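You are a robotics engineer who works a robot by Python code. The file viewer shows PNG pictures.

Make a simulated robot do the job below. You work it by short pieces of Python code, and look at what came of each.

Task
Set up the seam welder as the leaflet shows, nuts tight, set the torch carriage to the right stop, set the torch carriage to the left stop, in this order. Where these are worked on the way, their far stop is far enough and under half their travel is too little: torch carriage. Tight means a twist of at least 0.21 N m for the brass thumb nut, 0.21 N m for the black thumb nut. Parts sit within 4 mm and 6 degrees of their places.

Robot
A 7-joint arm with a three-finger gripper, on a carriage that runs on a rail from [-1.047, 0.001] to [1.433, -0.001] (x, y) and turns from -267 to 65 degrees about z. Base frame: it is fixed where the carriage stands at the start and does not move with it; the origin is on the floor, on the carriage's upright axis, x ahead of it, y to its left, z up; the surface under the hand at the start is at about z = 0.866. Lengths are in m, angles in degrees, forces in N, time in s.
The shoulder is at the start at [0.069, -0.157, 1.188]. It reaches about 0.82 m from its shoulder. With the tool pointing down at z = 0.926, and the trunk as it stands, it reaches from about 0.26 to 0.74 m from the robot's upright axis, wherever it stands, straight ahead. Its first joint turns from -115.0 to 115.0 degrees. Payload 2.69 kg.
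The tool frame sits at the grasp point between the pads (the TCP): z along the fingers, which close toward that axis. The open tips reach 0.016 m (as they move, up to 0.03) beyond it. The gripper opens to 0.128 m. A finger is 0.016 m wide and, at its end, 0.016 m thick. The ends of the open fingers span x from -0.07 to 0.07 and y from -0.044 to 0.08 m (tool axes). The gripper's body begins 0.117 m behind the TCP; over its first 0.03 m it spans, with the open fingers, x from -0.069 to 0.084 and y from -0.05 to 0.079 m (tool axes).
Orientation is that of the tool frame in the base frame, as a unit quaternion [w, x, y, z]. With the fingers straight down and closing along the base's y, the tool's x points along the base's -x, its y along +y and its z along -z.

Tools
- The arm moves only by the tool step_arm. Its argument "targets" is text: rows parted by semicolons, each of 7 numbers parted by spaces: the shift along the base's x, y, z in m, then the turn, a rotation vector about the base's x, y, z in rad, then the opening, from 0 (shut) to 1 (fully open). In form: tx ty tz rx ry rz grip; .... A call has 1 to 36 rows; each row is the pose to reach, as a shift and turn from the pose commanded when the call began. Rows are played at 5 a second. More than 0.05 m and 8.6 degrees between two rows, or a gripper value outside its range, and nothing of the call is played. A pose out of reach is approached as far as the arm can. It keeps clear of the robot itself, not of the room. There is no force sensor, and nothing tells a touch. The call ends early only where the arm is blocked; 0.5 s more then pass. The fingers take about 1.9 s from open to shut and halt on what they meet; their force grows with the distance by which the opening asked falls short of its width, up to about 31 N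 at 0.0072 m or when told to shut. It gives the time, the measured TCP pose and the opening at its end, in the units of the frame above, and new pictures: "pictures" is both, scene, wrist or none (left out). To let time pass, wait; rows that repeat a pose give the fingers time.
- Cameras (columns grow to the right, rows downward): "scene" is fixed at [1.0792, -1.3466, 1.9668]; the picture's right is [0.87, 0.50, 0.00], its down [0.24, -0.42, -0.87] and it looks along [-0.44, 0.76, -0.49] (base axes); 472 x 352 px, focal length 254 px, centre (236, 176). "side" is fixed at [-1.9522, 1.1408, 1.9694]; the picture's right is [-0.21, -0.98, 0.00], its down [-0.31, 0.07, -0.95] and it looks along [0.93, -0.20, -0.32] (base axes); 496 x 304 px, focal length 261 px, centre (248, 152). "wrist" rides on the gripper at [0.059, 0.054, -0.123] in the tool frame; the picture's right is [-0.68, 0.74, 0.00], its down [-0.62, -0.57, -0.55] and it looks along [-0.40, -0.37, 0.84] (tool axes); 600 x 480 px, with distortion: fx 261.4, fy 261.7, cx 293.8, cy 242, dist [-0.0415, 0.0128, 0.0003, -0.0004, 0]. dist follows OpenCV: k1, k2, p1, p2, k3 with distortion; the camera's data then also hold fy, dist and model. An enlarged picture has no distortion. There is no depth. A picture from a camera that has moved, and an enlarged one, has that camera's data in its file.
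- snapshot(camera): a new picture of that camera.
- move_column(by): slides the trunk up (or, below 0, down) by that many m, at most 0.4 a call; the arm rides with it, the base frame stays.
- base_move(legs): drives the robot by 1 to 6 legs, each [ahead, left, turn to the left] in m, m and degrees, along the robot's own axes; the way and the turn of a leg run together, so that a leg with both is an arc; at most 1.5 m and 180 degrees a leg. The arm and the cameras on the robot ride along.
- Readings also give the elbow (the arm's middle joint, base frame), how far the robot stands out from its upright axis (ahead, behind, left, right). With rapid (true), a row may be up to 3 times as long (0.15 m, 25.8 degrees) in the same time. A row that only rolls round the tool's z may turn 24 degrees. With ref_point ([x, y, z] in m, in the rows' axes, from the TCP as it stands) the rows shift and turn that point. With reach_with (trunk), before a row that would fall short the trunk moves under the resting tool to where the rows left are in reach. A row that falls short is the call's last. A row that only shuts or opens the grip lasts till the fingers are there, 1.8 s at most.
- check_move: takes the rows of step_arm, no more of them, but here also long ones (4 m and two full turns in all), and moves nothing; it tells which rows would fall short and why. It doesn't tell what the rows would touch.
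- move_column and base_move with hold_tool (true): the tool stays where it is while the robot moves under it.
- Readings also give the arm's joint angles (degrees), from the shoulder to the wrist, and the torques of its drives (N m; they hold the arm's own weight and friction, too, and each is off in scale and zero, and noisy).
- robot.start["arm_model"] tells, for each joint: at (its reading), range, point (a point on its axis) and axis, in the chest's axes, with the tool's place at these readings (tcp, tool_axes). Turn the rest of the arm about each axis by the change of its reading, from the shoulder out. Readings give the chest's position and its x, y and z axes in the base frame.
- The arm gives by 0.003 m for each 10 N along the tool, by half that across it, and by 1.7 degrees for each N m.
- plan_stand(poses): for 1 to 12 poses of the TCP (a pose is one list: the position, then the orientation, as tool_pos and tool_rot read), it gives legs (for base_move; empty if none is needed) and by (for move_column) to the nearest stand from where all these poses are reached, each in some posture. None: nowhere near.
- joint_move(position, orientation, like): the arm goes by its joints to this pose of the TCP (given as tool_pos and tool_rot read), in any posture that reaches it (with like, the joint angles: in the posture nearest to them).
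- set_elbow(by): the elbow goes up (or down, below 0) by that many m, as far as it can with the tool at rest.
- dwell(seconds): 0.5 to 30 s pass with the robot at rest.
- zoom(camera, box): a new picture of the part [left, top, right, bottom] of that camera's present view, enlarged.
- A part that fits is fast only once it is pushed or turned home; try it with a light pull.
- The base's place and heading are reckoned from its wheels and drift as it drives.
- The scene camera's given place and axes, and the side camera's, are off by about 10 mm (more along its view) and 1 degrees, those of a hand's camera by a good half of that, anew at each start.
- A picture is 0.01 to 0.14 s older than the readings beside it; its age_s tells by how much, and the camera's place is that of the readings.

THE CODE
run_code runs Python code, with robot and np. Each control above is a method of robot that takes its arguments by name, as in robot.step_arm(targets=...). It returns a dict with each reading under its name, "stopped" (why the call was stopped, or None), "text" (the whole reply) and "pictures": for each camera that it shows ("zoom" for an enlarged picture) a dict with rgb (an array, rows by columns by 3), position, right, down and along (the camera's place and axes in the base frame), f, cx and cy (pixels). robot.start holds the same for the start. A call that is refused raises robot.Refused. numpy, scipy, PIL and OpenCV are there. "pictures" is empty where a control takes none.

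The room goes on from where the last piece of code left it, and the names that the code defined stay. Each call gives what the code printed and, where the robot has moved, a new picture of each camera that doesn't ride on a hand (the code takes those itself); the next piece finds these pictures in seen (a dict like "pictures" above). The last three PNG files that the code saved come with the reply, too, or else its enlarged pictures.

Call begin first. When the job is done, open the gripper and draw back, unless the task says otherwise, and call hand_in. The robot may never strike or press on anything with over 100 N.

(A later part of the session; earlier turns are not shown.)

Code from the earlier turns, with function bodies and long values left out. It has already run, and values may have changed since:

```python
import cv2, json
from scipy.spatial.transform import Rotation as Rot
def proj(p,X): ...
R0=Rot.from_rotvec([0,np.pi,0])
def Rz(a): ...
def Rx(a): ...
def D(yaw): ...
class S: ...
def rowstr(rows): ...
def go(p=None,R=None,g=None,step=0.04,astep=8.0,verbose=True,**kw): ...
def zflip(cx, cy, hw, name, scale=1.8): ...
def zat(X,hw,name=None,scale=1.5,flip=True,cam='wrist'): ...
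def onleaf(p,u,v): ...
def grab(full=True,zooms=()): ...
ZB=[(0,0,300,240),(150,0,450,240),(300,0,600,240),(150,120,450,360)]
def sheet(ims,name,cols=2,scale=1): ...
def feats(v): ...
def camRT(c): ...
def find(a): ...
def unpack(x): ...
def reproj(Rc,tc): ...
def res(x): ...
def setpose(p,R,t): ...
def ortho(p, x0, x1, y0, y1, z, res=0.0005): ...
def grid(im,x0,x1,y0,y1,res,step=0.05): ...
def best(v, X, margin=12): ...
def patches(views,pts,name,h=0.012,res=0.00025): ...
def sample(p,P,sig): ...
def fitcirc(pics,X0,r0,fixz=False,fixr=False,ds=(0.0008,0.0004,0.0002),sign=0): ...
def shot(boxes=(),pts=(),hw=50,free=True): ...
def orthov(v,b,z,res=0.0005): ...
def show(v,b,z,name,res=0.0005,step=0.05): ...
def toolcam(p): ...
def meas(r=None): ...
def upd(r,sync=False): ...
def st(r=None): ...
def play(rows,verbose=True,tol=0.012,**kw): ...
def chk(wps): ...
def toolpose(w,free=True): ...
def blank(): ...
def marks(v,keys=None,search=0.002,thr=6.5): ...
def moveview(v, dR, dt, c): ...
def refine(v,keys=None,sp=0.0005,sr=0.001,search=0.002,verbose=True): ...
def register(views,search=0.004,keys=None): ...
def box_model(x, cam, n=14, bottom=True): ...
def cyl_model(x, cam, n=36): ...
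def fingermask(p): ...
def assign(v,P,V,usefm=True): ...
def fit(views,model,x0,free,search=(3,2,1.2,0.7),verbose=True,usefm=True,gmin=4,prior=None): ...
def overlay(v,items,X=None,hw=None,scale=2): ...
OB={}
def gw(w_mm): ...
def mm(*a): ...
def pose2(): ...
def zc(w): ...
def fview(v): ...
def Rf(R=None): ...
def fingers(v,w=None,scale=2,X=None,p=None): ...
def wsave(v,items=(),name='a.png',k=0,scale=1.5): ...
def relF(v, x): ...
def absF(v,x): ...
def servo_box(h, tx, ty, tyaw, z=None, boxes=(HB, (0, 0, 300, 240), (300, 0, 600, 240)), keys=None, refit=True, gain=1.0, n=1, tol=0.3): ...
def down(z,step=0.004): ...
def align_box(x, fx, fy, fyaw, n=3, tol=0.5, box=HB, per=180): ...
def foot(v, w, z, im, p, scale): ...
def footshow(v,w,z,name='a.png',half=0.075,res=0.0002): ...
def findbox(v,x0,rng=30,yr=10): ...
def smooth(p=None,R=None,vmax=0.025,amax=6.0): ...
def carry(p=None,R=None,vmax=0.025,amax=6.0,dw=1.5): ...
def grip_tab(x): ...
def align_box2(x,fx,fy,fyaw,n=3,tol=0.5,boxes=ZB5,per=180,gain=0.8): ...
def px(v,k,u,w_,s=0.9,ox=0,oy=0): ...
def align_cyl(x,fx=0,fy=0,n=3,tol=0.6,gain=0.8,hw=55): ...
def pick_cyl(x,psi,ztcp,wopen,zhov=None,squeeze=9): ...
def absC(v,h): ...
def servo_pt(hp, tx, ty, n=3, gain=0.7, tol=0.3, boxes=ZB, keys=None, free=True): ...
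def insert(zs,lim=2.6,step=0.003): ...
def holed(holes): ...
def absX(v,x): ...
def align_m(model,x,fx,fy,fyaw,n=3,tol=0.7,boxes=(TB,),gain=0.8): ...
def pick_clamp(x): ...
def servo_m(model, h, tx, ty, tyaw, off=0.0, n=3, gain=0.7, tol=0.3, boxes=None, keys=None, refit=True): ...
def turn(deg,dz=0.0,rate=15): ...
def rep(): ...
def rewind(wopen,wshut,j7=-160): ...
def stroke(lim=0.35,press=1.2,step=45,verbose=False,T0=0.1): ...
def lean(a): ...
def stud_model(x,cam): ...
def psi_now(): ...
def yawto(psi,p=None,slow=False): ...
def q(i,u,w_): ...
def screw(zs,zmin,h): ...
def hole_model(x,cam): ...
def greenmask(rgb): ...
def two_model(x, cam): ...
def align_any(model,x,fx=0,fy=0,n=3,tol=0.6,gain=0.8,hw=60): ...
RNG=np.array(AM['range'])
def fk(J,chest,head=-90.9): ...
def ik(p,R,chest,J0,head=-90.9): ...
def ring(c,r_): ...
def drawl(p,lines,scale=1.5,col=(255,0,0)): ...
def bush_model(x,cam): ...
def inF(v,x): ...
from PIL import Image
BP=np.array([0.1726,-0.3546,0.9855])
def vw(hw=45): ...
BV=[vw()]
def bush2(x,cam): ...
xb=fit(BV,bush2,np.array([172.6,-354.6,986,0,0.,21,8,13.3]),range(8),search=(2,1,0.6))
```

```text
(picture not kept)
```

```python
ch=np.array(S.last['chest position']);print(ch,S.last['robot x, y, heading'],S.last['stands out'],S.last['trunk travel left (down, up)'],RNG.T)
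Jc=np.array(S.last['joint angles'],float)
def lev(az,sgn=1):
    # level hand pointing to azimuth az; F+x down (sgn=1) or up
    zf=-np.array([np.cos(np.radians(az)),np.sin(np.radians(az)),0]);xf=np.array([0,0,-1.*sgn]);yf=np.cross(zf,xf)
    return Rot.from_matrix(np.c_[xf,yf,zf])*R0
def pathik(p0,R0_,p1,R1,J,chs,n=8):
    e=0
    for i in range(1,n+1):
        f=i/n;J,r_=ik(p0+(p1-p0)*f,Rot.from_rotvec((R1*R0_.inv()).as_rotvec()*f)*R0_,chs,J);e=max(e,r_)
    return J,e
for bx in (-0.105,-0.25,-0.35,-0.45):
    chs=ch+[bx-0.196,0,0]
    p0=mm(bx-6,-420,1140);p0[0]=bx
    J,e=pathik(p0,D(0),mm(-410,-628,1000),D(137-180),Jc,chs);J2,e2=pathik(p0,D(0),mm(-410,-628,1000),D(-100),Jc,chs)
    J2,e2=pathik(mm(-410,-628,1000),D(-100),mm(-410,-628,884),D(137),J2,chs)
    print(bx,'pick -43',np.round(J),round(e,1),'pick137',np.round(J2),round(e2,1))
    for az in (0,-20,-40,-60):
        J3,e3=pathik(mm(-410,-628,1100),D(137),mm(-100,-400,1150),D(az+180),J2,chs)
        J3,e4=pathik(mm(-100,-400,1150),D(az+180),mm(172,-354,1160),lev(az),J3,chs)
        J4,e5=pathik(mm(172,-354,1160),lev(az),mm(172,-354,1030),lev(az),J3,chs,3)
        print('   az',az,np.round(J3),np.round(J4),np.round([e3,e4,e5],1),'elbow',np.round(fk(J4,chs)[2][3]*1000),'wrist',np.round(fk(J4,chs)[2][5]*1000))
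```

```text
[ 0.1968 -0.0003  1.1707] [0.1959, -0.0009, -90.7] [0.48, 0.218, 1.448, 1.455] [-0.789, 0.201] [[-112. -135.  -18.    2. -164. -164. -172.]
 [ 112.  135.  155.  147.  164.  164.  172.]]
-0.105 pick -43 [   4.   30.   61.   38.  -30.   98. -112.] 0.0 pick137 [ -8.  45.  86.  11. -31. 100.  64.] 0.0
   az 0 [-95. 122.  42. 114.  20. 125. -23.] [-93. 120.  66. 107.  24. 114. -32.] [0. 0. 0.] elbow [ -78. -298. 1257.] wrist [-108. -354. 1030.]
   az -20 [-104.  134.   36.  134.   43.  112.  -27.] [-105.  134.   64.  125.   45.  107.  -43.] [0. 0. 0.] elbow [ -91. -258. 1266.] wrist [ -91. -258. 1030.]
   az -40 [-111.  135.   34.  147.   64.  110.  -36.] [-106.  135.   69.  145.   59.  118.  -73.] [ 0. 21. 17.] elbow [ -93. -262. 1243.] wrist [ -42. -174. 1030.]
   az -60 [-112.  135.   40.  147.   67.  118.  -47.] [-112.  129.   80.  147.   38.  164. -117.] [ 0.  67.3 58.4] elbow [ -48. -279. 1185.] wrist [  -2. -139. 1001.]
-0.25 pick -43 [-24.  50.  51.  58. -24.  84. -99.] 0.0 pick137 [-40.  69.  74.  37. -23.  82.  79.] 0.0
   az 0 [-108.  108.   42.  116.   53.  110.  -13.] [-107.  108.   66.  108.   53.  110.  -29.] [0. 0. 0.] elbow [-106. -293. 1258.] wrist [-108. -354. 1030.]
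   az -20 [-112.  108.   35.  139.   79.  106.  -27.] [-112.  108.   64.  129.   73.  117.  -51.] [0. 0. 0.] elbow [ -90. -277. 1265.] wrist [ -91. -258. 1030.]
   az -40 [-112.  100.   34.  147.   98.  112.  -37.] [-112.   91.   68.  145.   71.  164.  -93.] [ 0.  28.3 22.4] elbow [ -10. -267. 1245.] wrist [ -43. -175. 1031.]
   az -60 [-112.   53.   44.  147.  164.  136.  -44.] [-112.   57.   66.  147.  135.  164.  -59.] [ 0.  44.5 29. ] elbow [ 120. -167. 1253.] wrist [  41. -109. 1039.]
-0.35 pick -43 [-36.  54.  48.  65. -23.  79. -88.] 0.0 pick137 [-53.  74.  70.  46. -21.  75.  91.] 0.0
   az 0 [-112.   96.   44.  109.   73.  100.   -5.] [-111.   95.   67.  101.   72.  105.  -21.] [0. 0. 0.] elbow [-130. -273. 1250.] wrist [-108. -354. 1030.]
   az -20 [-112.   87.   36.  132.  103.   99.  -22.] [-112.   87.   64.  123.   94.  117.  -44.] [0. 0. 0.] elbow [ -93. -254. 1266.] wrist [ -91. -258. 1030.]
   az -40 [-112.   68.   33.  144.  140.  105.  -33.] [-112.   68.   65.  134.  120.  139.  -55.] [0. 0. 0.] elbow [ -15. -203. 1262.] wrist [ -42. -174. 1030.]
   az -60 [-112.   42.   24.  129.   72.  -71.  172.] [-112.   39.   46.  117.   81.  -74.  172.] [ 0.  43.3 78.1] elbow [  15.  -75. 1346.] wrist [ 113. -106. 1134.]
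-0.45 pick -43 [-45.  53.  47.  67. -22.  78. -78.] 0.0 pick137 [-63.  73.  69.  49. -20.  73. 101.] 0.0
   az 0 [-112.   82.   49.   96.   89.   88.    5.] [-111.   81.   70.   89.   89.   96.  -10.] [0. 0. 0.] elbow [-165. -252. 1235.] wrist [-108. -354. 1030.]
   az -20 [-112.   71.   41.  118.  123.   85.  -14.] [-112.   71.   65.  110.  117.  103.  -30.] [0. 0. 0.] elbow [-127. -215. 1259.] wrist [ -91. -258. 1030.]
   az -40 [-112.   54.   39.  123.  162.   86.  -27.] [-112.   54.   64.  115.  152.  109.  -35.] [0.  1.8 0. ] elbow [ -74. -154. 1263.] wrist [ -42. -174. 1030.]
   az -60 [-112.   37.   41.  107.   75.  -76.  172.] [-112.   35.   62.   92.   84.  -79.  172.] [ 0.  29.6 46.6] elbow [ -41.  -68. 1275.] wrist [  88. -100. 1080.]
at 1377 s; pictures: none, as the robot has not moved
```

```python
r=robot.base_move(legs=[[0,-0.386,0]]);upd(r,True);print(r['stopped'],r['robot x, y, heading']);st()
RV=[]
for p,psi in [((-60,-380,1060),0),((40,-340,1060),0),((-120,-330,1040),0),((-60,-340,1050),-45),((-40,-380,1060),-90)]:
    yawto(psi,mm(*p));RV.append(shot(ZB))
register(RV,search=0.005);register(RV,search=0.002);st()
Image.fromarray(RV[-1]['W']['rgb']).save('a.png')
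```

```text
None [-0.1934, -0.0006, -90.9]
t 1379.3 pos [-198.  -418.4 1139.3] err [0. 0. 0.] rerr [0. 0. 0.] w 0.1281 J [ -51   76    4  103  -25   87 -141]
n 30 yaw 0.08470416746984946 dt [ 0.7925 -0.0473] rms 0.5392416420426888
n 30 yaw -0.00034692251425140307 dt [-0.0005 -0.0001] rms 0.5393934819555862
t 1387.7 pos [ -37.6 -379.9 1061. ] err [1.6 0.1 1. ] rerr [ 0.2  0.2 -0.1] w 0.1281 J [-76  75   8 119 -17  63 -16]
at 1388 s; pictures: scene, side, a.png
```

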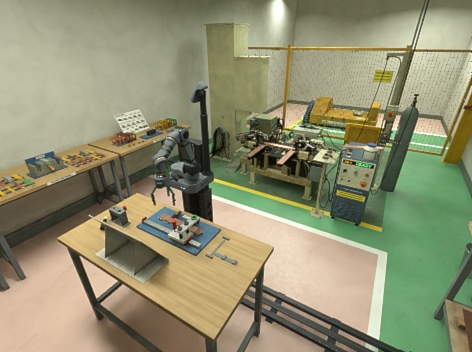

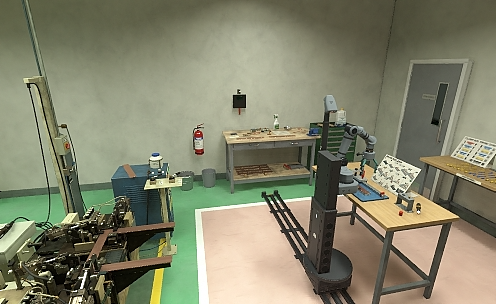

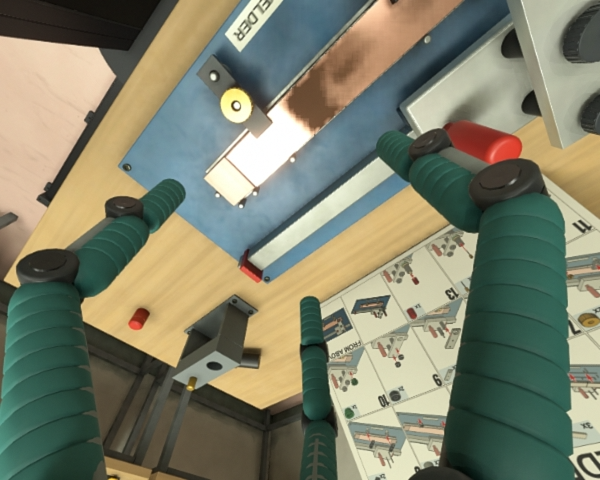

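```python
yawto(-45,mm(-40,-380,1100))
go(mm(-20,-470,1090),Rx(-12)*D(-45),verbose=False)
v=shot([(150,120,450,360),(0,120,300,360),(300,120,600,360)])
Image.fromarray(v['W']['rgb'][::-1,::-1]).resize((1200,960)).save('a.png')
```

```text
at 1390 s; pictures: scene, side, a.png
```

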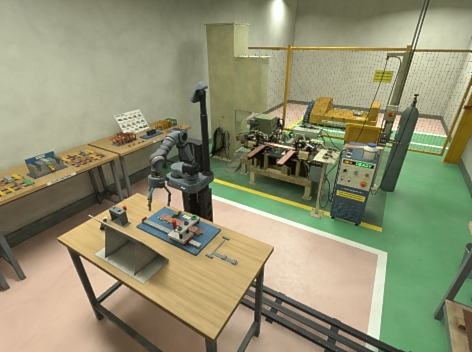

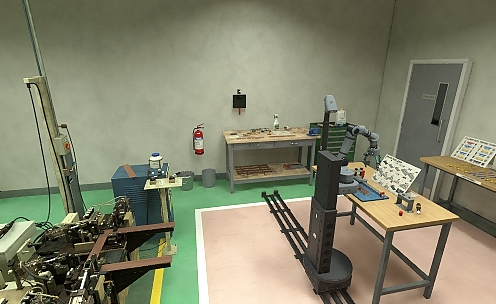

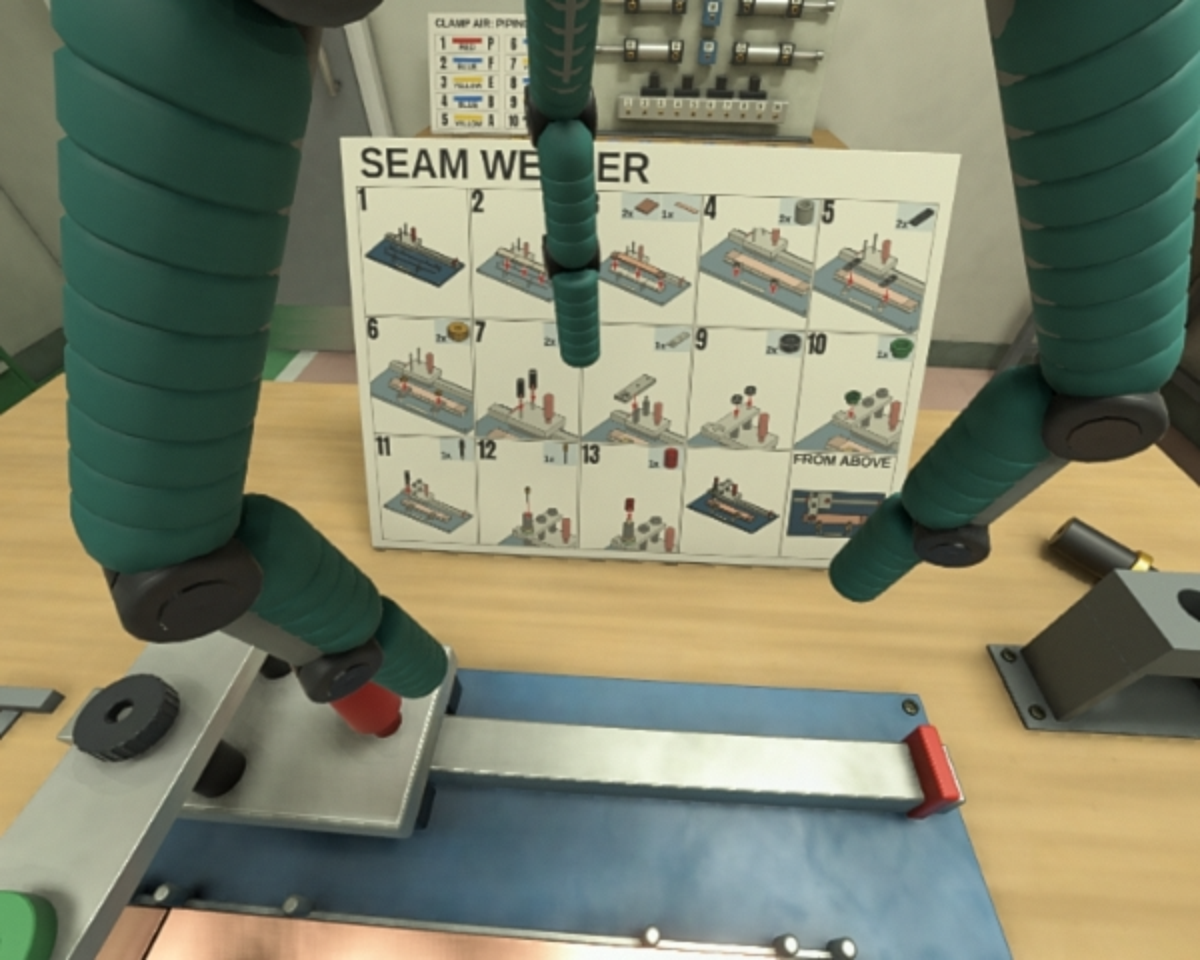

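```python
ims=[]
for (x0,y0,x1,y1) in [(370,435,490,550),(470,435,590,550),(575,440,695,555),(675,440,795,555)]:
    b=[600-x1/2,480-y1/2,600-x0/2,480-y0/2]
    z=robot.zoom(camera='wrist',box=b)['pictures']['zoom']['rgb'][::-1,::-1];ims.append(cv2.resize(z,(700,int(700*z.shape[0]/z.shape[1])),interpolation=cv2.INTER_CUBIC))
h=min(i.shape[0] for i in ims);ims=[i[:h] for i in ims]
Image.fromarray(np.vstack([np.hstack(ims[:2]),np.hstack(ims[2:])])).save('a.png')
```

```text
at 1390 s; pictures: a.png
```

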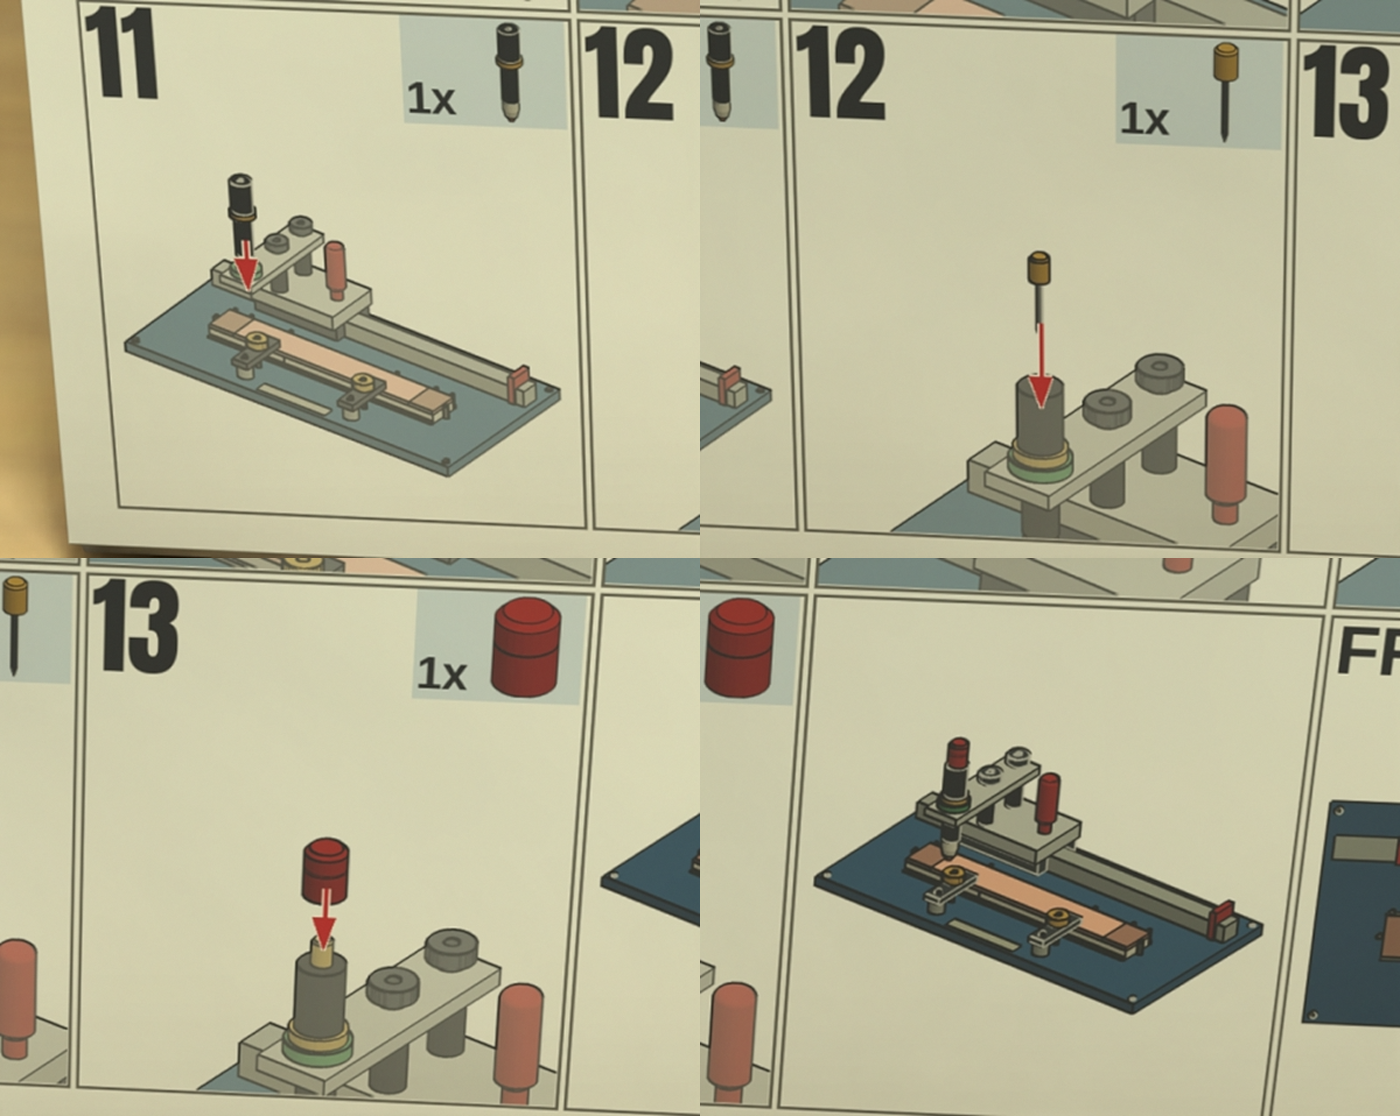

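```python
go(mm(-60,-400,1120),D(-45),verbose=False)
go(mm(-380,-450,1100),D(-90),verbose=False)
TP=np.array([-0.436,-0.603,0.868])
TV=[]
for p,psi in [((-440,-620,1030),-135),((-430,-610,1030),180),((-420,-610,1030),137)]:
    yawto(psi,mm(*p));st();TV.append(shot(pts=[TP],hw=100))
Image.fromarray(np.hstack([v['Z'][0]['rgb'] for v in TV])).save('a.png')
Image.fromarray(TV[-1]['W']['rgb']).save('b.png')
```

```text
t 1396.7 pos [-439.1 -619.4 1030.2] err [0.9 0.6 0.2] rerr [ 0.2  0.1 -0. ] w 0.1281 J [-10  43  54  46 -29  96 -18]
t 1398.2 pos [-427.5 -608.8 1029.3] err [ 2.5  1.2 -0.7] rerr [-0.1 -0.1 -0.1] w 0.1281 J [-19  54  55  43 -30  99  24]
t 1399.8 pos [-418.4 -609.4 1029.6] err [ 1.6  0.6 -0.4] rerr [ 0.1 -0.  -0.4] w 0.1281 J [-24  59  59  35 -33 104  65]
at 1400 s; pictures: scene, side, a.png, b.png
```

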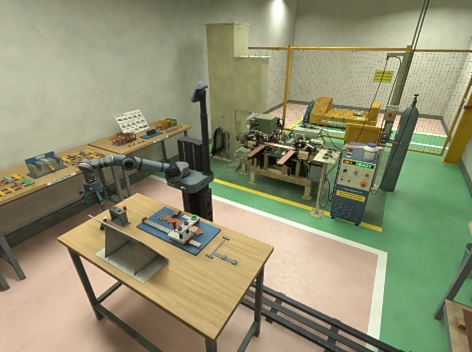

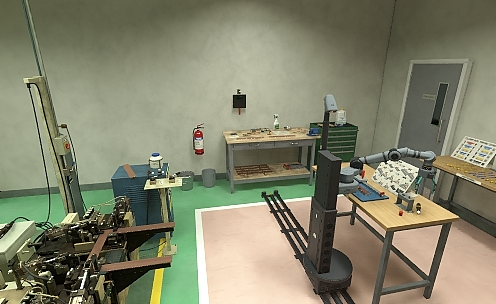

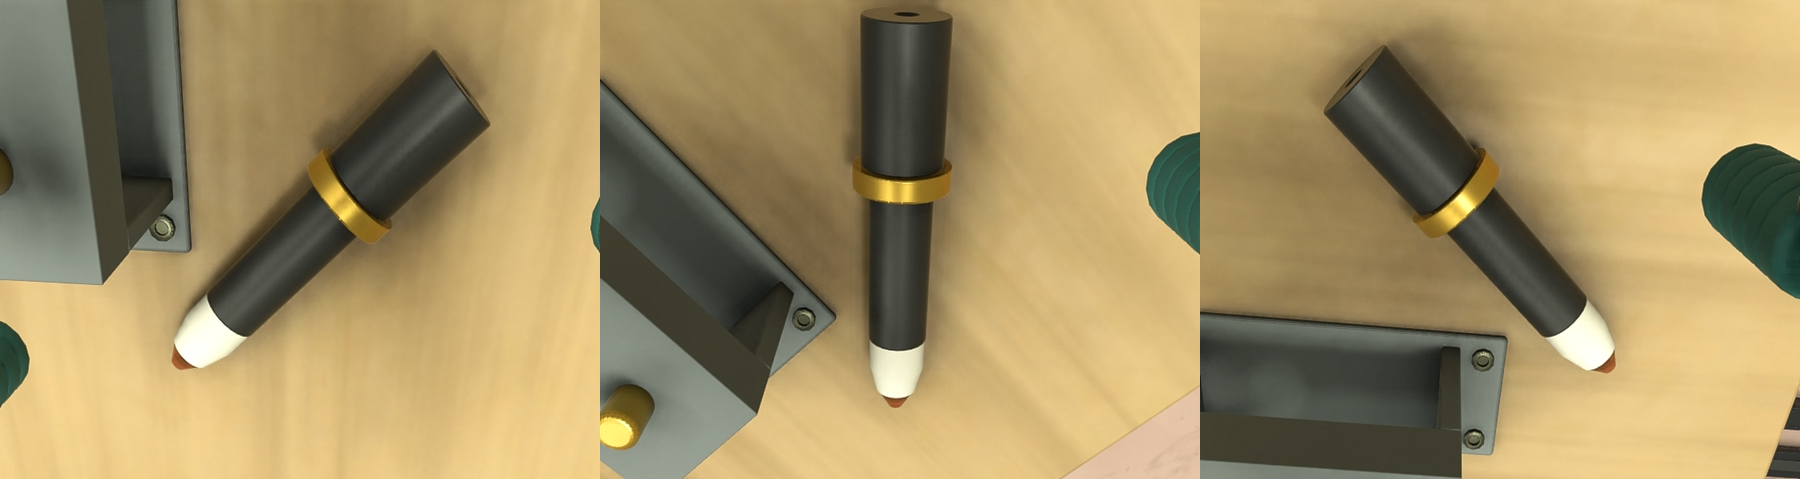

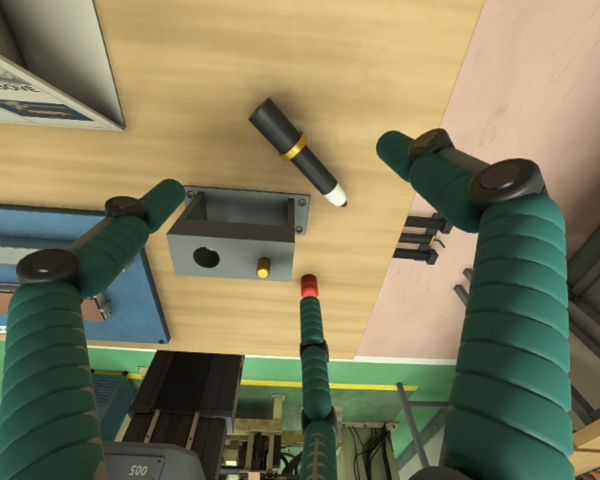

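```python
def tor_geom(c,a,q,cam):
    # c back-end centre (mm), a axis to the tip, q=[rb,s1,rc,s2,rs,s3,rh]
    rb,s1,rc,s2,rs,s3,rh=q[:7];cm=cam*1000
    e1=np.cross(a,[0.3,0.2,0.93]) if abs(a@np.array([0.3,0.2,0.93]))<0.8 else np.cross(a,[1,0,0]);e1/=np.linalg.norm(e1);e2=np.cross(a,e1)
    d=cm-c;sc=d@a;dp=d-sc*a;L=np.linalg.norm(dp);u=dp/L;w=np.cross(a,u)
    P=[];T=[];V=[]
    for r,sa,sb,n in [(rb,3,s1-6,12),(rc,s1+1.5,s2-1.5,3),(rs,s2+7,s3-2,14)]:
        th=np.arccos(min(0.99,r/L))
        for sg in (-1,1):
            for s in np.linspace(sa,sb,n): P.append(c+a*s+r*(u*np.cos(th)+sg*w*np.sin(th)));T.append(a);V.append(True)
    for r,s,full in [(rb,0,sc<0),(rc,s1,False),(rc,s2,False),(rs,s3,False),(rh,0,sc<-10)]:
        for th in np.radians(np.arange(-180,180,12)+6):
            P.append(c+a*s+r*(u*np.cos(th)+w*np.sin(th)));T.append(-u*np.sin(th)+w*np.cos(th));V.append(bool(full or (abs(th)<1.3 and r!=rh)))
    return np.array(P)/1000,np.array(T),np.array(V)
def tor_axis(x): return np.array([np.cos(np.radians(x[3]))*np.cos(np.radians(x[4])),np.sin(np.radians(x[3]))*np.cos(np.radians(x[4])),np.sin(np.radians(x[4]))])
def tor_model(x,cam): return tor_geom(x[:3],tor_axis(x),x[5:],cam)
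xt=np.array([-381.6,-655,873,136.7,-5,15,52,19,60,12,122,4.5])
Image.fromarray(np.hstack([wsave(v,[(tor_model,xt)],None,0,1.0) for v in TV])).save('b.png')
xt=fit(TV,tor_model,xt,range(5),search=(5,4,3))
xt=fit(TV,tor_model,xt,range(12),search=(3,2,1,0.7))
Image.fromarray(np.hstack([wsave(v,[(tor_model,xt)],None,0,1.0) for v in TV])).save('a.png')
```

```text
[-381.54 -654.82  873.2   136.53   -4.01   15.     52.     19.     60.     12.    122.      4.5 ] n 413 med 0.31
[-381.36 -654.97  874.74  136.6    -4.64   14.62   54.79   16.69   58.85   11.62  124.31    4.1 ] n 399 med 0.08
at 1400 s; pictures: b.png, a.png
```

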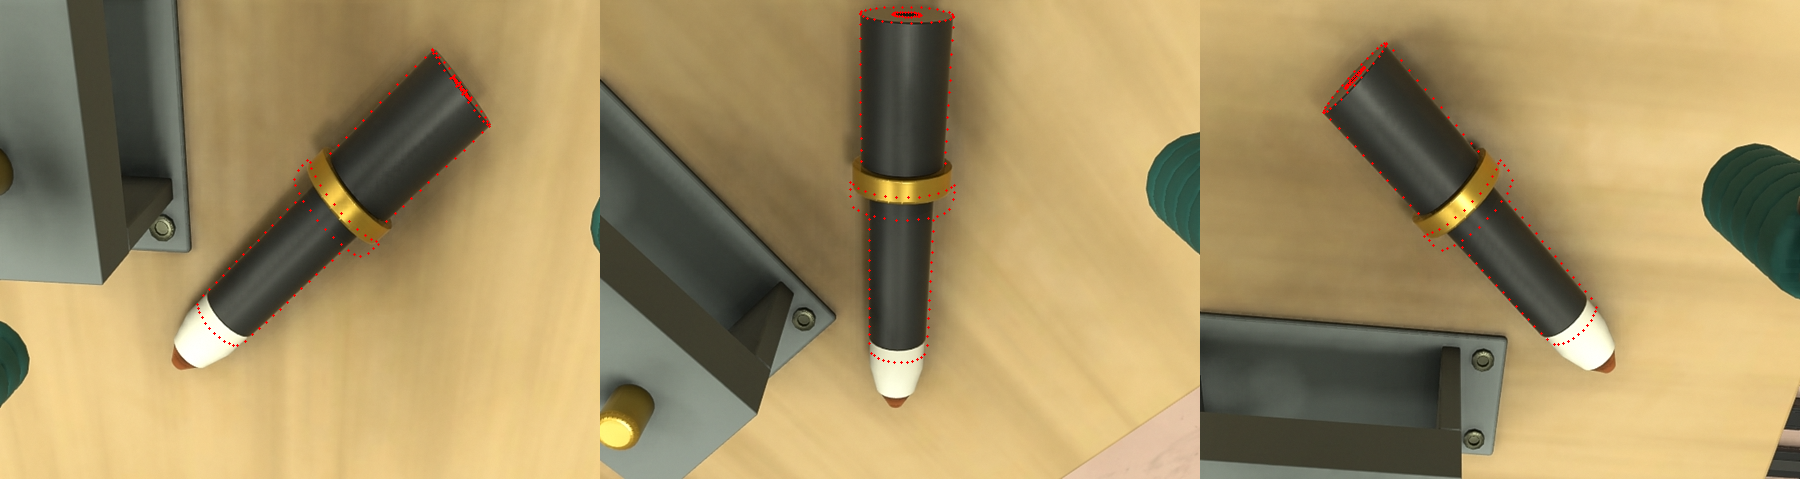

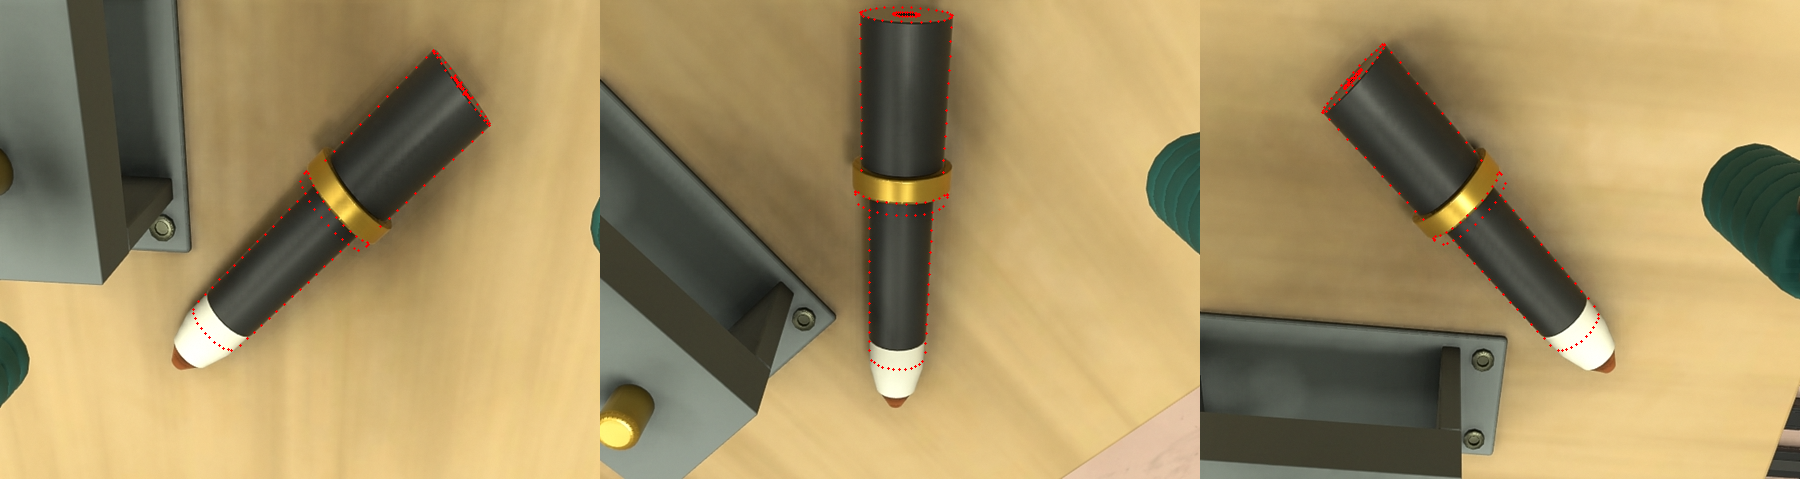

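```python
xt[6:11]=[45.5,17.8,53.8,11.6,114]
xt=fit(TV,tor_model,xt,range(12),search=(2,1,0.7))
a=tor_axis(xt);print('tip pt',xt[:3]+150*a)
go(mm(-415,-628,1000),verbose=False)
v=shot(pts=[(xt[:3]+35*a)/1000,(xt[:3]+110*a)/1000],hw=65);TV.append(v)
xt2=fit([v],tor_model,xt,[0,1,3],search=(2,1,0.7))
Image.fromarray(np.hstack([wsave(v,[(tor_model,xt)],None,0,1.0) for v in TV[:3]])).save('a.png')
Image.fromarray(np.hstack([wsave(v,[(tor_model,xt2)],None,k,1.4) for k in (0,1)])).save('b.png')
```

```text
[-381.36 -654.99  874.81  136.58   -4.79   14.61   46.58   17.68   54.33   11.66  115.9     4.05] n 458 med 0.08
tip pt [-489.9302 -552.2538  862.2818]
[-382.34 -655.31  874.81  136.57   -4.79   14.61   46.58   17.68   54.33   11.66  115.9     4.05] n 153 med 0.06
at 1400 s; pictures: scene, side, a.png, b.png
```

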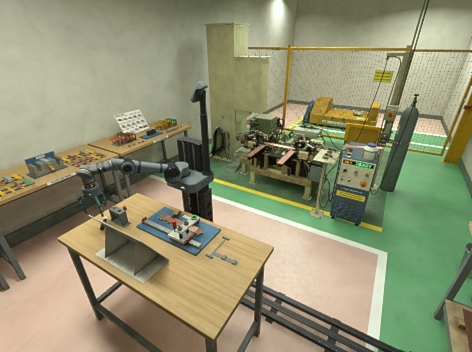

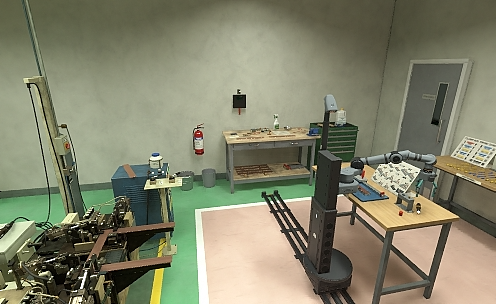

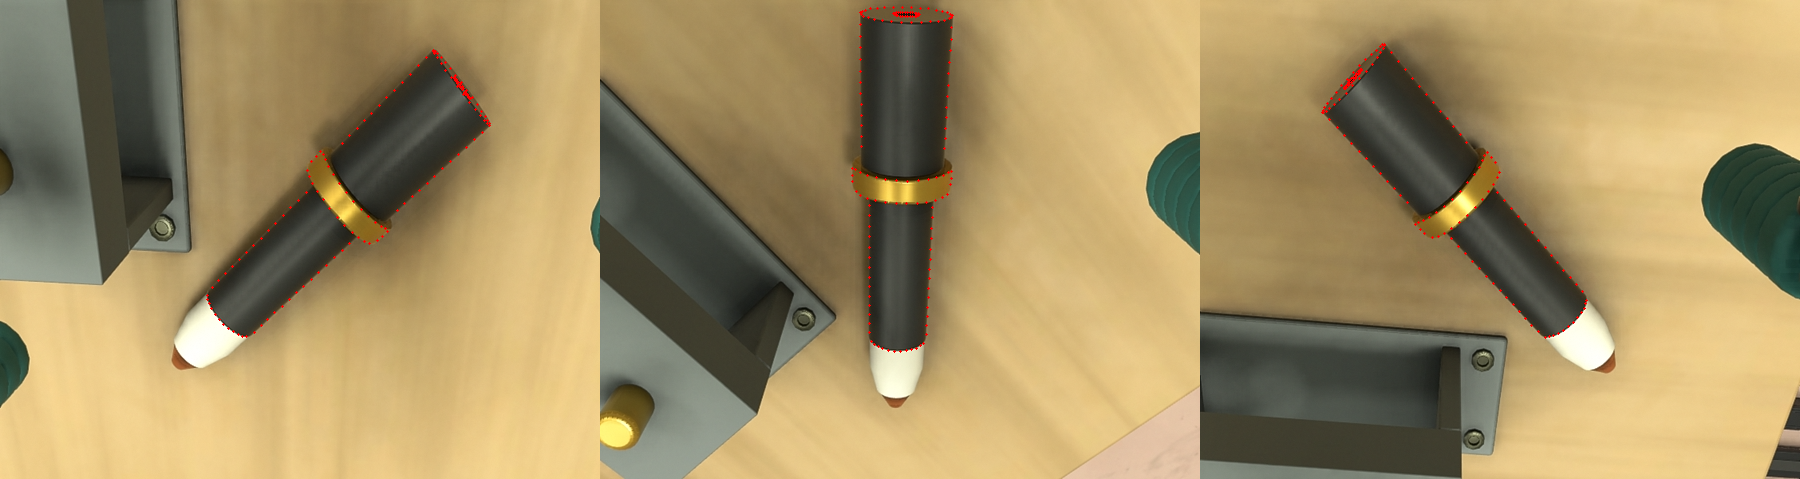

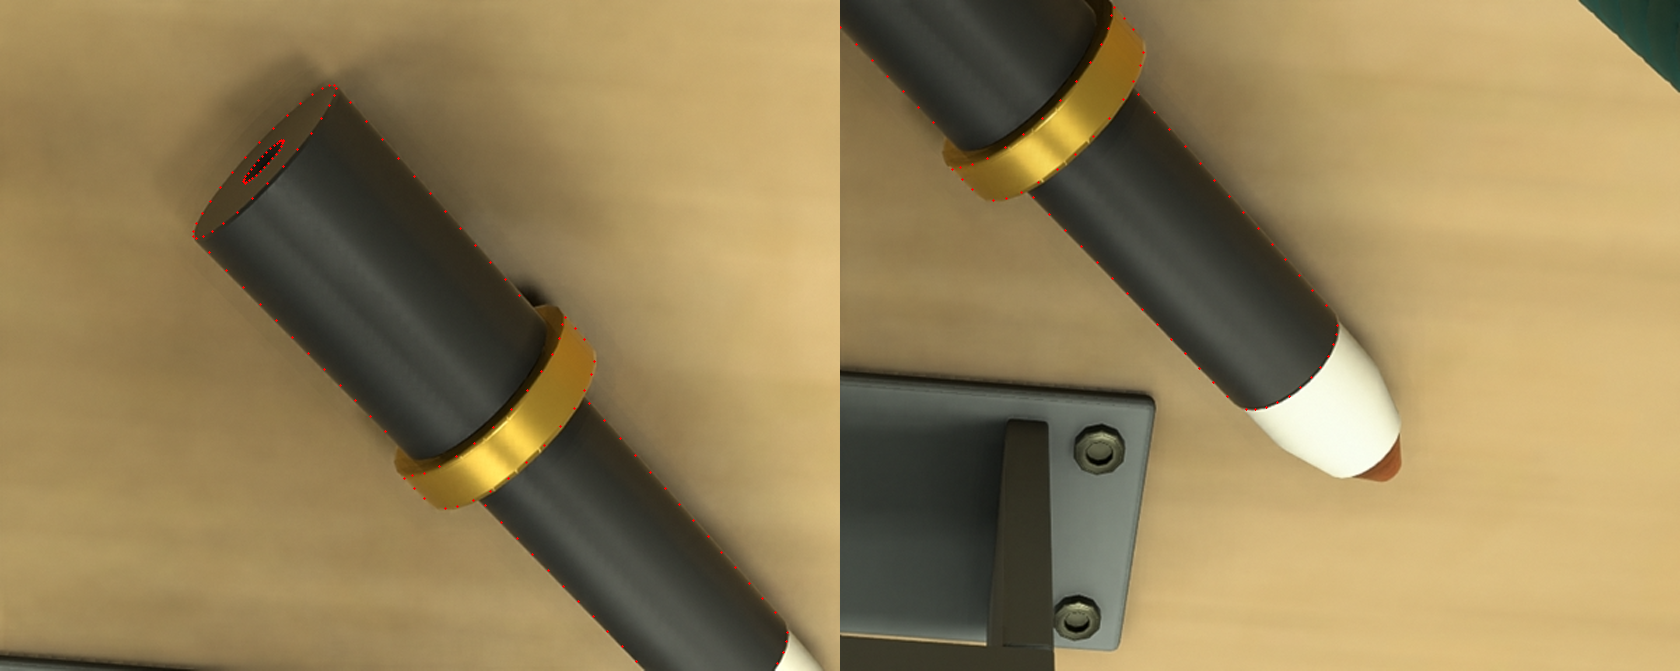

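```python
xt=xt2.copy();a=tor_axis(xt);psi=xt[3]+3.4
yF=Rz(psi).apply([0,1,0]);pt=xt[:3]+38.5*a-6.6*yF;print(pt)
go(mm(pt[0],pt[1],1000),D(psi),g=gw(68))
v=shot([(0,60,300,300),(300,60,600,300),(150,120,400,320)],free=False)
f=fview(v)
im=cv2.resize(v['W']['rgb'],None,fx=2,fy=2,interpolation=cv2.INTER_CUBIC)
# radial-plane grid of the fingers at az 90 and 210
for az in (90,210):
    e=np.array([np.cos(np.radians(az)),np.sin(np.radians(az)),0])
    for rr in (40,50,60,70,80):
        P=np.array([e*rr+[0,0,z] for z in range(-30,101,10)])/1000;q=proj(f['W'],P)*2
        for i in range(len(q)-1): cv2.line(im,tuple(q[i].astype(int)),tuple(q[i+1].astype(int)),(255,0,0) if rr==60 else (255,255,0),1)
    for z in (-30,0,30,60,90):
        q=proj(f['W'],np.array([e*40+[0,0,z],e*80+[0,0,z]])/1000)*2;cv2.line(im,tuple(q[0].astype(int)),tuple(q[1].astype(int)),(255,255,255),1);cv2.putText(im,str(z),tuple(q[1].astype(int)),0,0.5,(0,0,255),2)
for z in (855,955):
    for y in (-554,-560):
        q=proj(v['W'],np.array([[-445,y,z],[-300,y,z]])/1000)*2;cv2.line(im,tuple(q[0].astype(int)),tuple(q[1].astype(int)),(255,0,255),1)
Image.fromarray(im).save('a.png')
```

```text
[-405.9503 -623.8826  871.5959]
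t 1401.4 pos [-402.1 -623.6 1001.1] err [3.8 0.3 1.1] rerr [0.1 0.1 0.3] w 0.0675 J [-26  59  63  34 -31 100  66]
at 1401 s; pictures: scene, side, a.png
```

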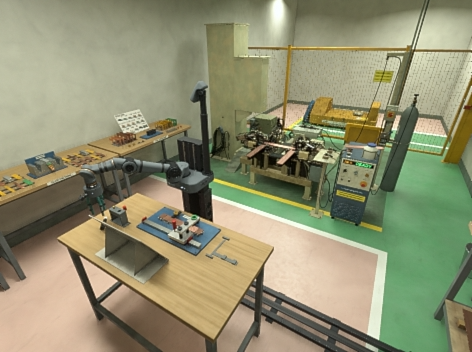

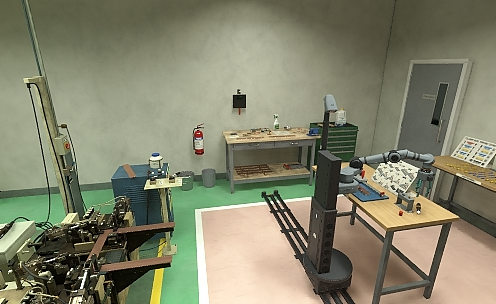

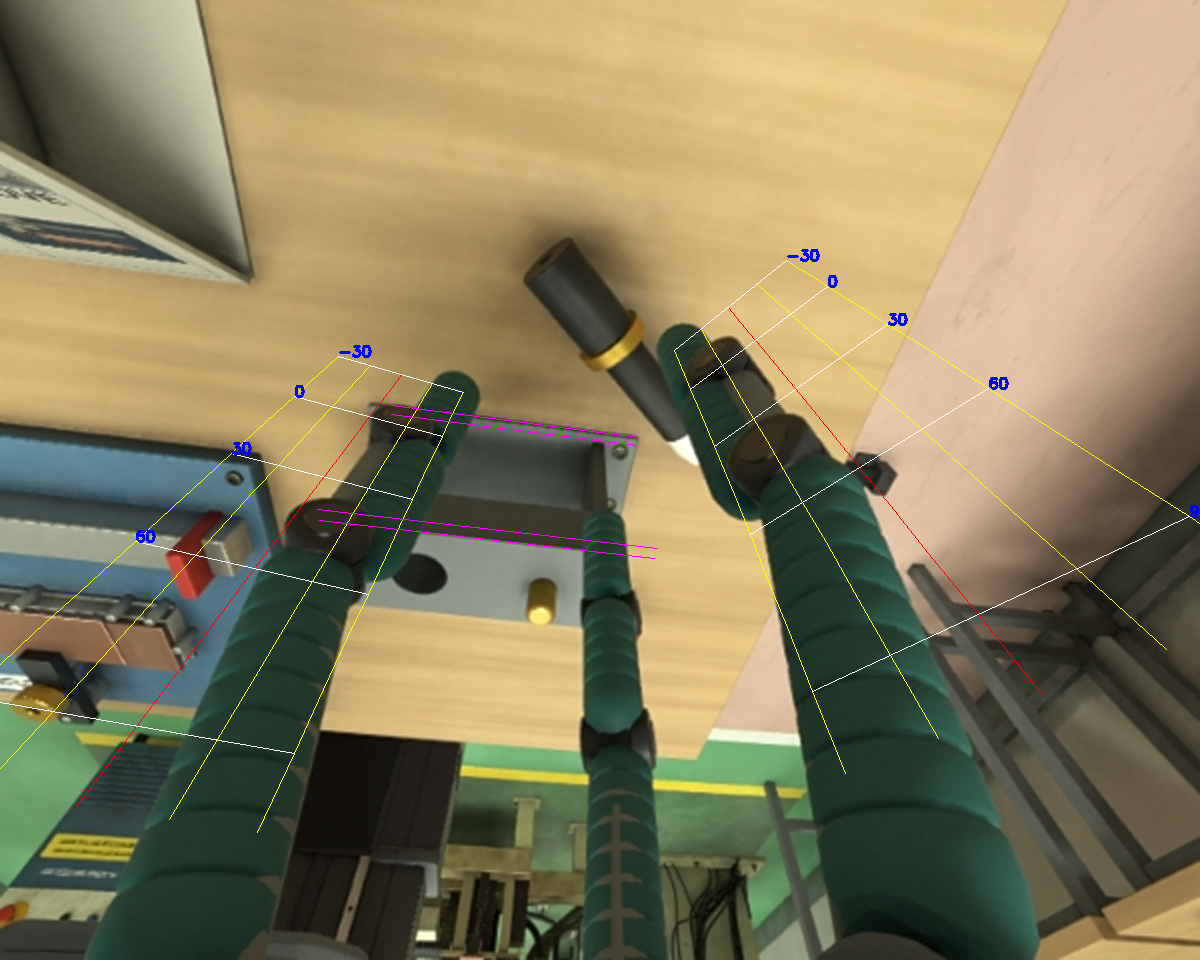

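```python
def tor_align(n=3,tol=0.6,hw=75):
    global xt
    for it in range(n):
        a=tor_axis(xt);v=shot(pts=[(xt[:3]+40*a)/1000],hw=hw,free=False);xt=fit([v],tor_model,xt,[0,1,3],search=(3,2,1,0.7),verbose=False);a=tor_axis(xt)
        RF=v['Rt']*R0.inv();pF=RF.inv().apply(xt[:3]+38.5*a-v['tt']*1000);aF=RF.inv().apply(a)
        d=xt[:3]+38.5*a-RF.apply([0,6.6,-11])-v['tt']*1000;d[2]=0;dy=np.degrees(np.arctan2(aF[1],aF[0]))+3.4
        print('torch',np.round(xt[:4],1),'d',np.round(d[:2],2),'dyaw %.2f'%dy,'tcp',np.round(v['tt']*1000,1))
        if np.linalg.norm(d)<tol and abs(dy)<0.7: break
        go(S.p+d*0.8/1000,Rz(dy*0.8)*S.R,verbose=False)
    return v
v=tor_align(2)
down(950,0.015);v=tor_align(2,hw=90)
down(922,0.01);v=tor_align(3,hw=110)
wsave(v,[(tor_model,xt)],'a.png',0,1.6);Image.fromarray(v['W']['rgb']).save('b.png');st()
```

```text
torch [-381.  -655.2  874.8  136.5] d [-2.53 -1.11] dyaw -0.24 tcp [-402.1 -622.7 1001.1]
torch [-381.1 -655.5  874.8  136.4] d [ 0.3  -0.08] dyaw 0.24 tcp [-404.9 -624.  1001.8]
cmd z 950.0 tcp [-404.7 -623.7  950.9] dz 0.9 tq [-19.3, -4.62] w 0.0675
torch [-381.  -655.5  874.8  136.4] d [ 0.14 -0.34] dyaw 0.18 tcp [-404.7 -623.7  950.9]
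cmd z 922.0 tcp [-405.4 -624.   923.4] dz 1.4 tq [-19.31, -4.99] w 0.0675
torch [-381.9 -656.1  874.8  136.4] d [-0.03 -0.67] dyaw 0.22 tcp [-405.4 -624.   923.4]
torch [-381.5 -656.   874.8  136.6] d [-0.56 -0.14] dyaw -0.22 tcp [-404.6 -624.5  922.2]
t 1405.0 pos [-405.2 -625.9  922.1] err [ 2.8 -0.6  0.1] rerr [0.  0.1 0.2] w 0.0675 J [-30  64  73  31 -27  90  69]
at 1405 s; pictures: scene, side, a.png, b.png
```

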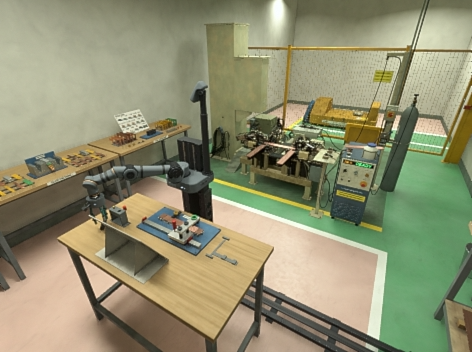

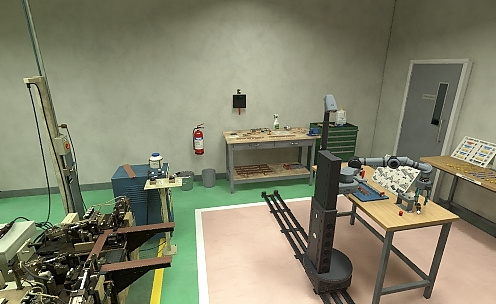

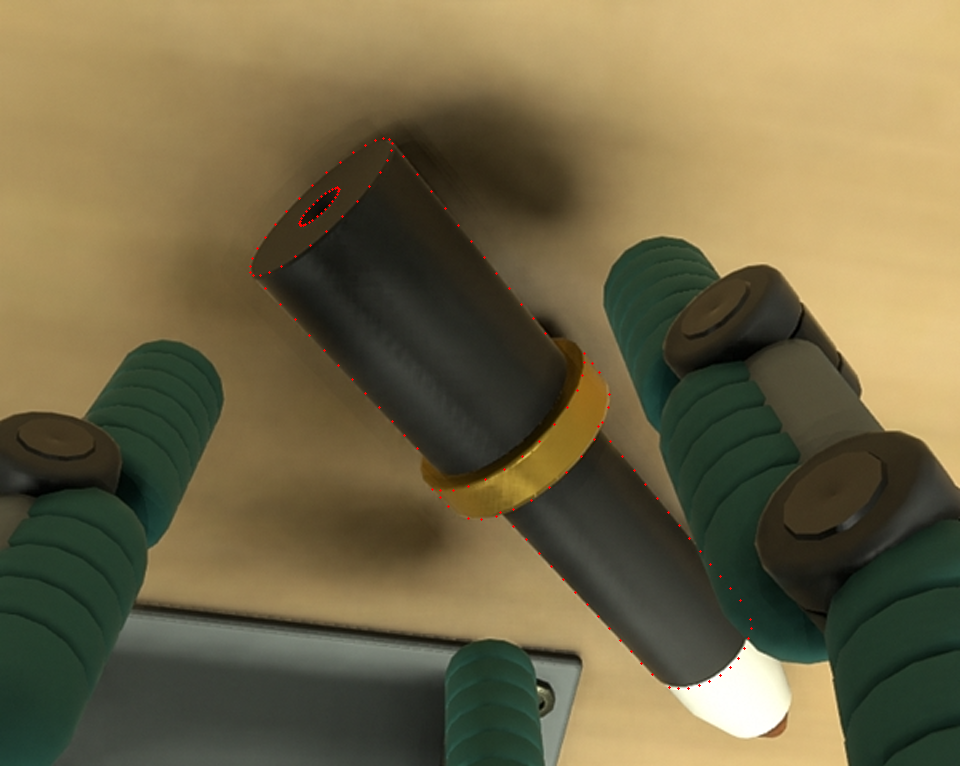

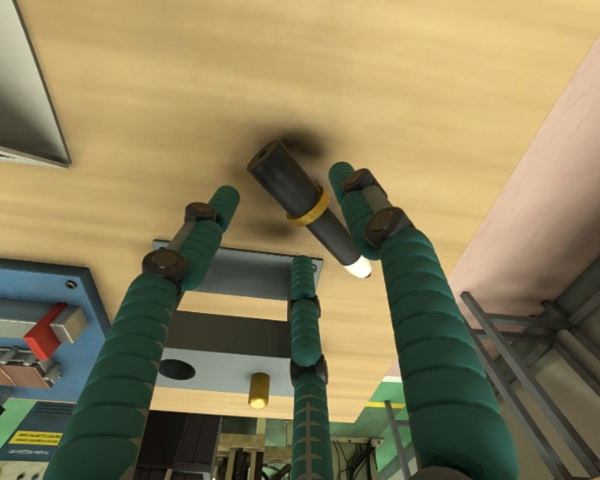

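```python
xt[2]=874.0
down(900,0.008);down(884,0.005);v=tor_align(2,hw=130,tol=0.8)
go(g=gw(50),verbose=False)
v=tor_align(2,hw=130,tol=0.8)
wsave(v,[(tor_model,xt)],'a.png',0,1.6);st()
```

```text
cmd z 900.0 tcp [-404.  -622.8  900.4] dz 0.4 tq [-18.98, -5.13] w 0.0675
cmd z 884.0 tcp [-405.  -624.   883.9] dz -0.1 tq [-19.67, -5.17] w 0.0675
torch [-380.7 -656.   874.   136.6] d [ 0.68 -0.6 ] dyaw -0.20 tcp [-405.  -624.   883.9]
torch [-381.9 -656.2  874.   136.6] d [0.01 0.66] dyaw -0.24 tcp [-405.6 -625.5  884.7]
torch [-384.6 -658.6  874.   135.6] d [-2.1  -1.42] dyaw -0.72 tcp [-405.6 -625.3  885.4]
torch [-384.8 -657.8  874.   135.5] d [-1.26 -0.98] dyaw -0.24 tcp [-406.6 -624.9  886.1]
t 1409.5 pos [-407.3 -627.8  884.5] err [ 2.8 -0.1  0.5] rerr [0.1 0.1 0.2] w 0.0501 J [-30  64  78  30 -25  86  72]
at 1409 s; pictures: scene, side, a.png
```

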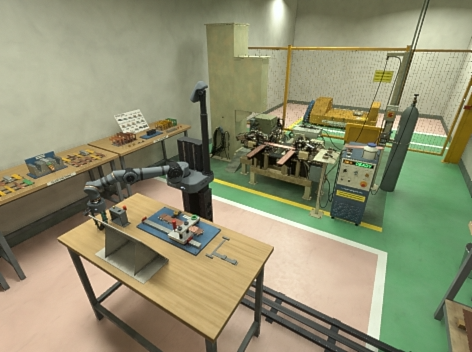

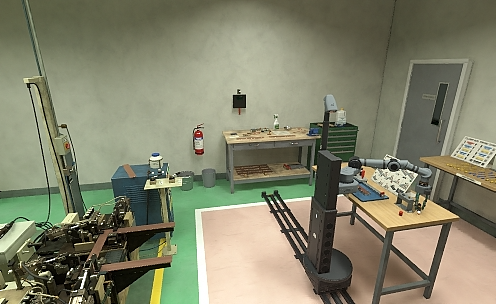

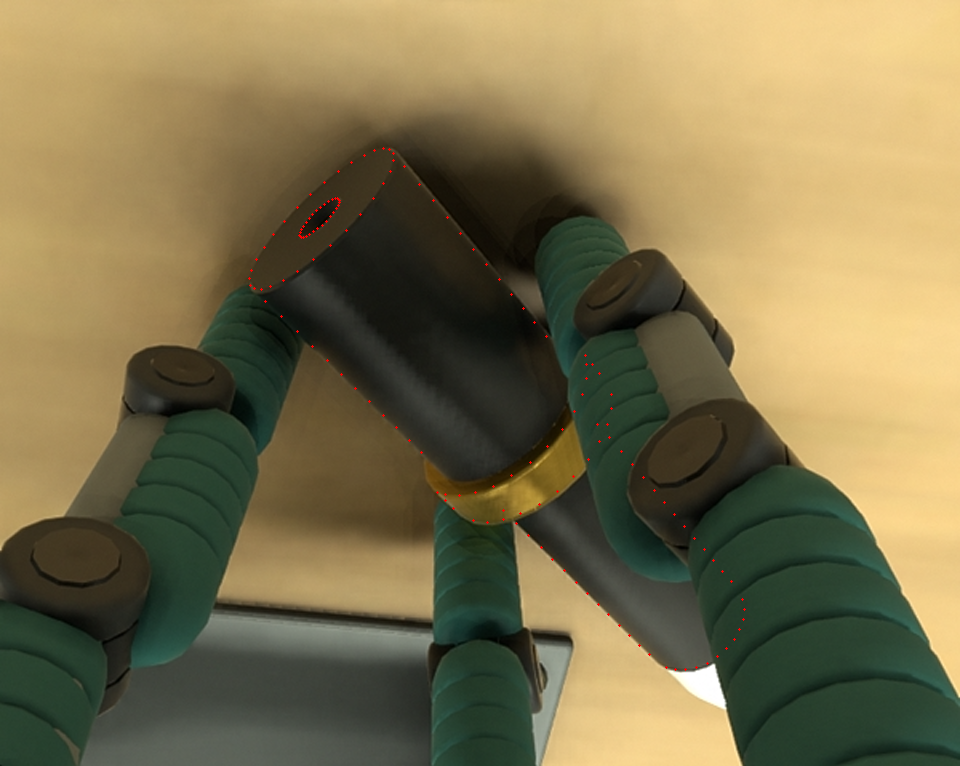

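```python
down(882.8,0.003)
go(g=gw(46.5));go(g=gw(40));go(g=gw(33))
v=shot([(170,110,430,318)],free=False);f=fview(v)
RF=v['Rt']*R0.inv();ht=xt.copy();ht[:3]=RF.inv().apply(xt[:3]-v['tt']*1000);ht[3]=-3.4;print(ht)
ht=fit([f],tor_model,ht,[0,1,3],search=(4,3,2,1,0.7))
ht=fit([f],tor_model,ht,range(5),search=(1.5,1,0.7))
wsave(f,[(tor_model,ht)],'a.png',0,1.6);st()
```

```text
cmd z 882.8 tcp [-406.8 -625.8  883.7] dz 0.9 tq [-19.21, -5.35] w 0.0496
t 1410.5 pos [-407.1 -626.3  883.4] err [3.  1.4 0.6] rerr [0.1 0.1 0.2] w 0.0456 J [-30  63  78  30 -25  86  72]
t 1411.1 pos [-407.2 -626.3  883.4] err [2.9 1.4 0.6] rerr [0.1 0.1 0.1] w 0.0422 J [-30  63  78  30 -25  86  72]
t 1411.9 pos [-407.2 -626.4  883.4] err [2.9 1.3 0.6] rerr [0.1 0.1 0.2] w 0.0422 J [-30  63  78  30 -25  86  72]
[-37.6443   9.4939  -9.633   -3.4     -4.7918  14.609   46.579   17.6843  54.3254  11.6629 115.8974   4.0459]
[-38.72   9.86  -9.63  -3.31  -4.79  14.61  46.58  17.68  54.33  11.66 115.9    4.05] n 112 med 0.06
[-38.78   9.97  -9.27  -3.31  -4.84  14.61  46.58  17.68  54.33  11.66 115.9    4.05] n 111 med 0.06
t 1411.9 pos [-407.2 -626.4  883.4] err [2.9 1.3 0.6] rerr [0.1 0.1 0.2] w 0.0422 J [-30  63  78  30 -25  86  72]
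at 1412 s; pictures: scene, side, a.png
```

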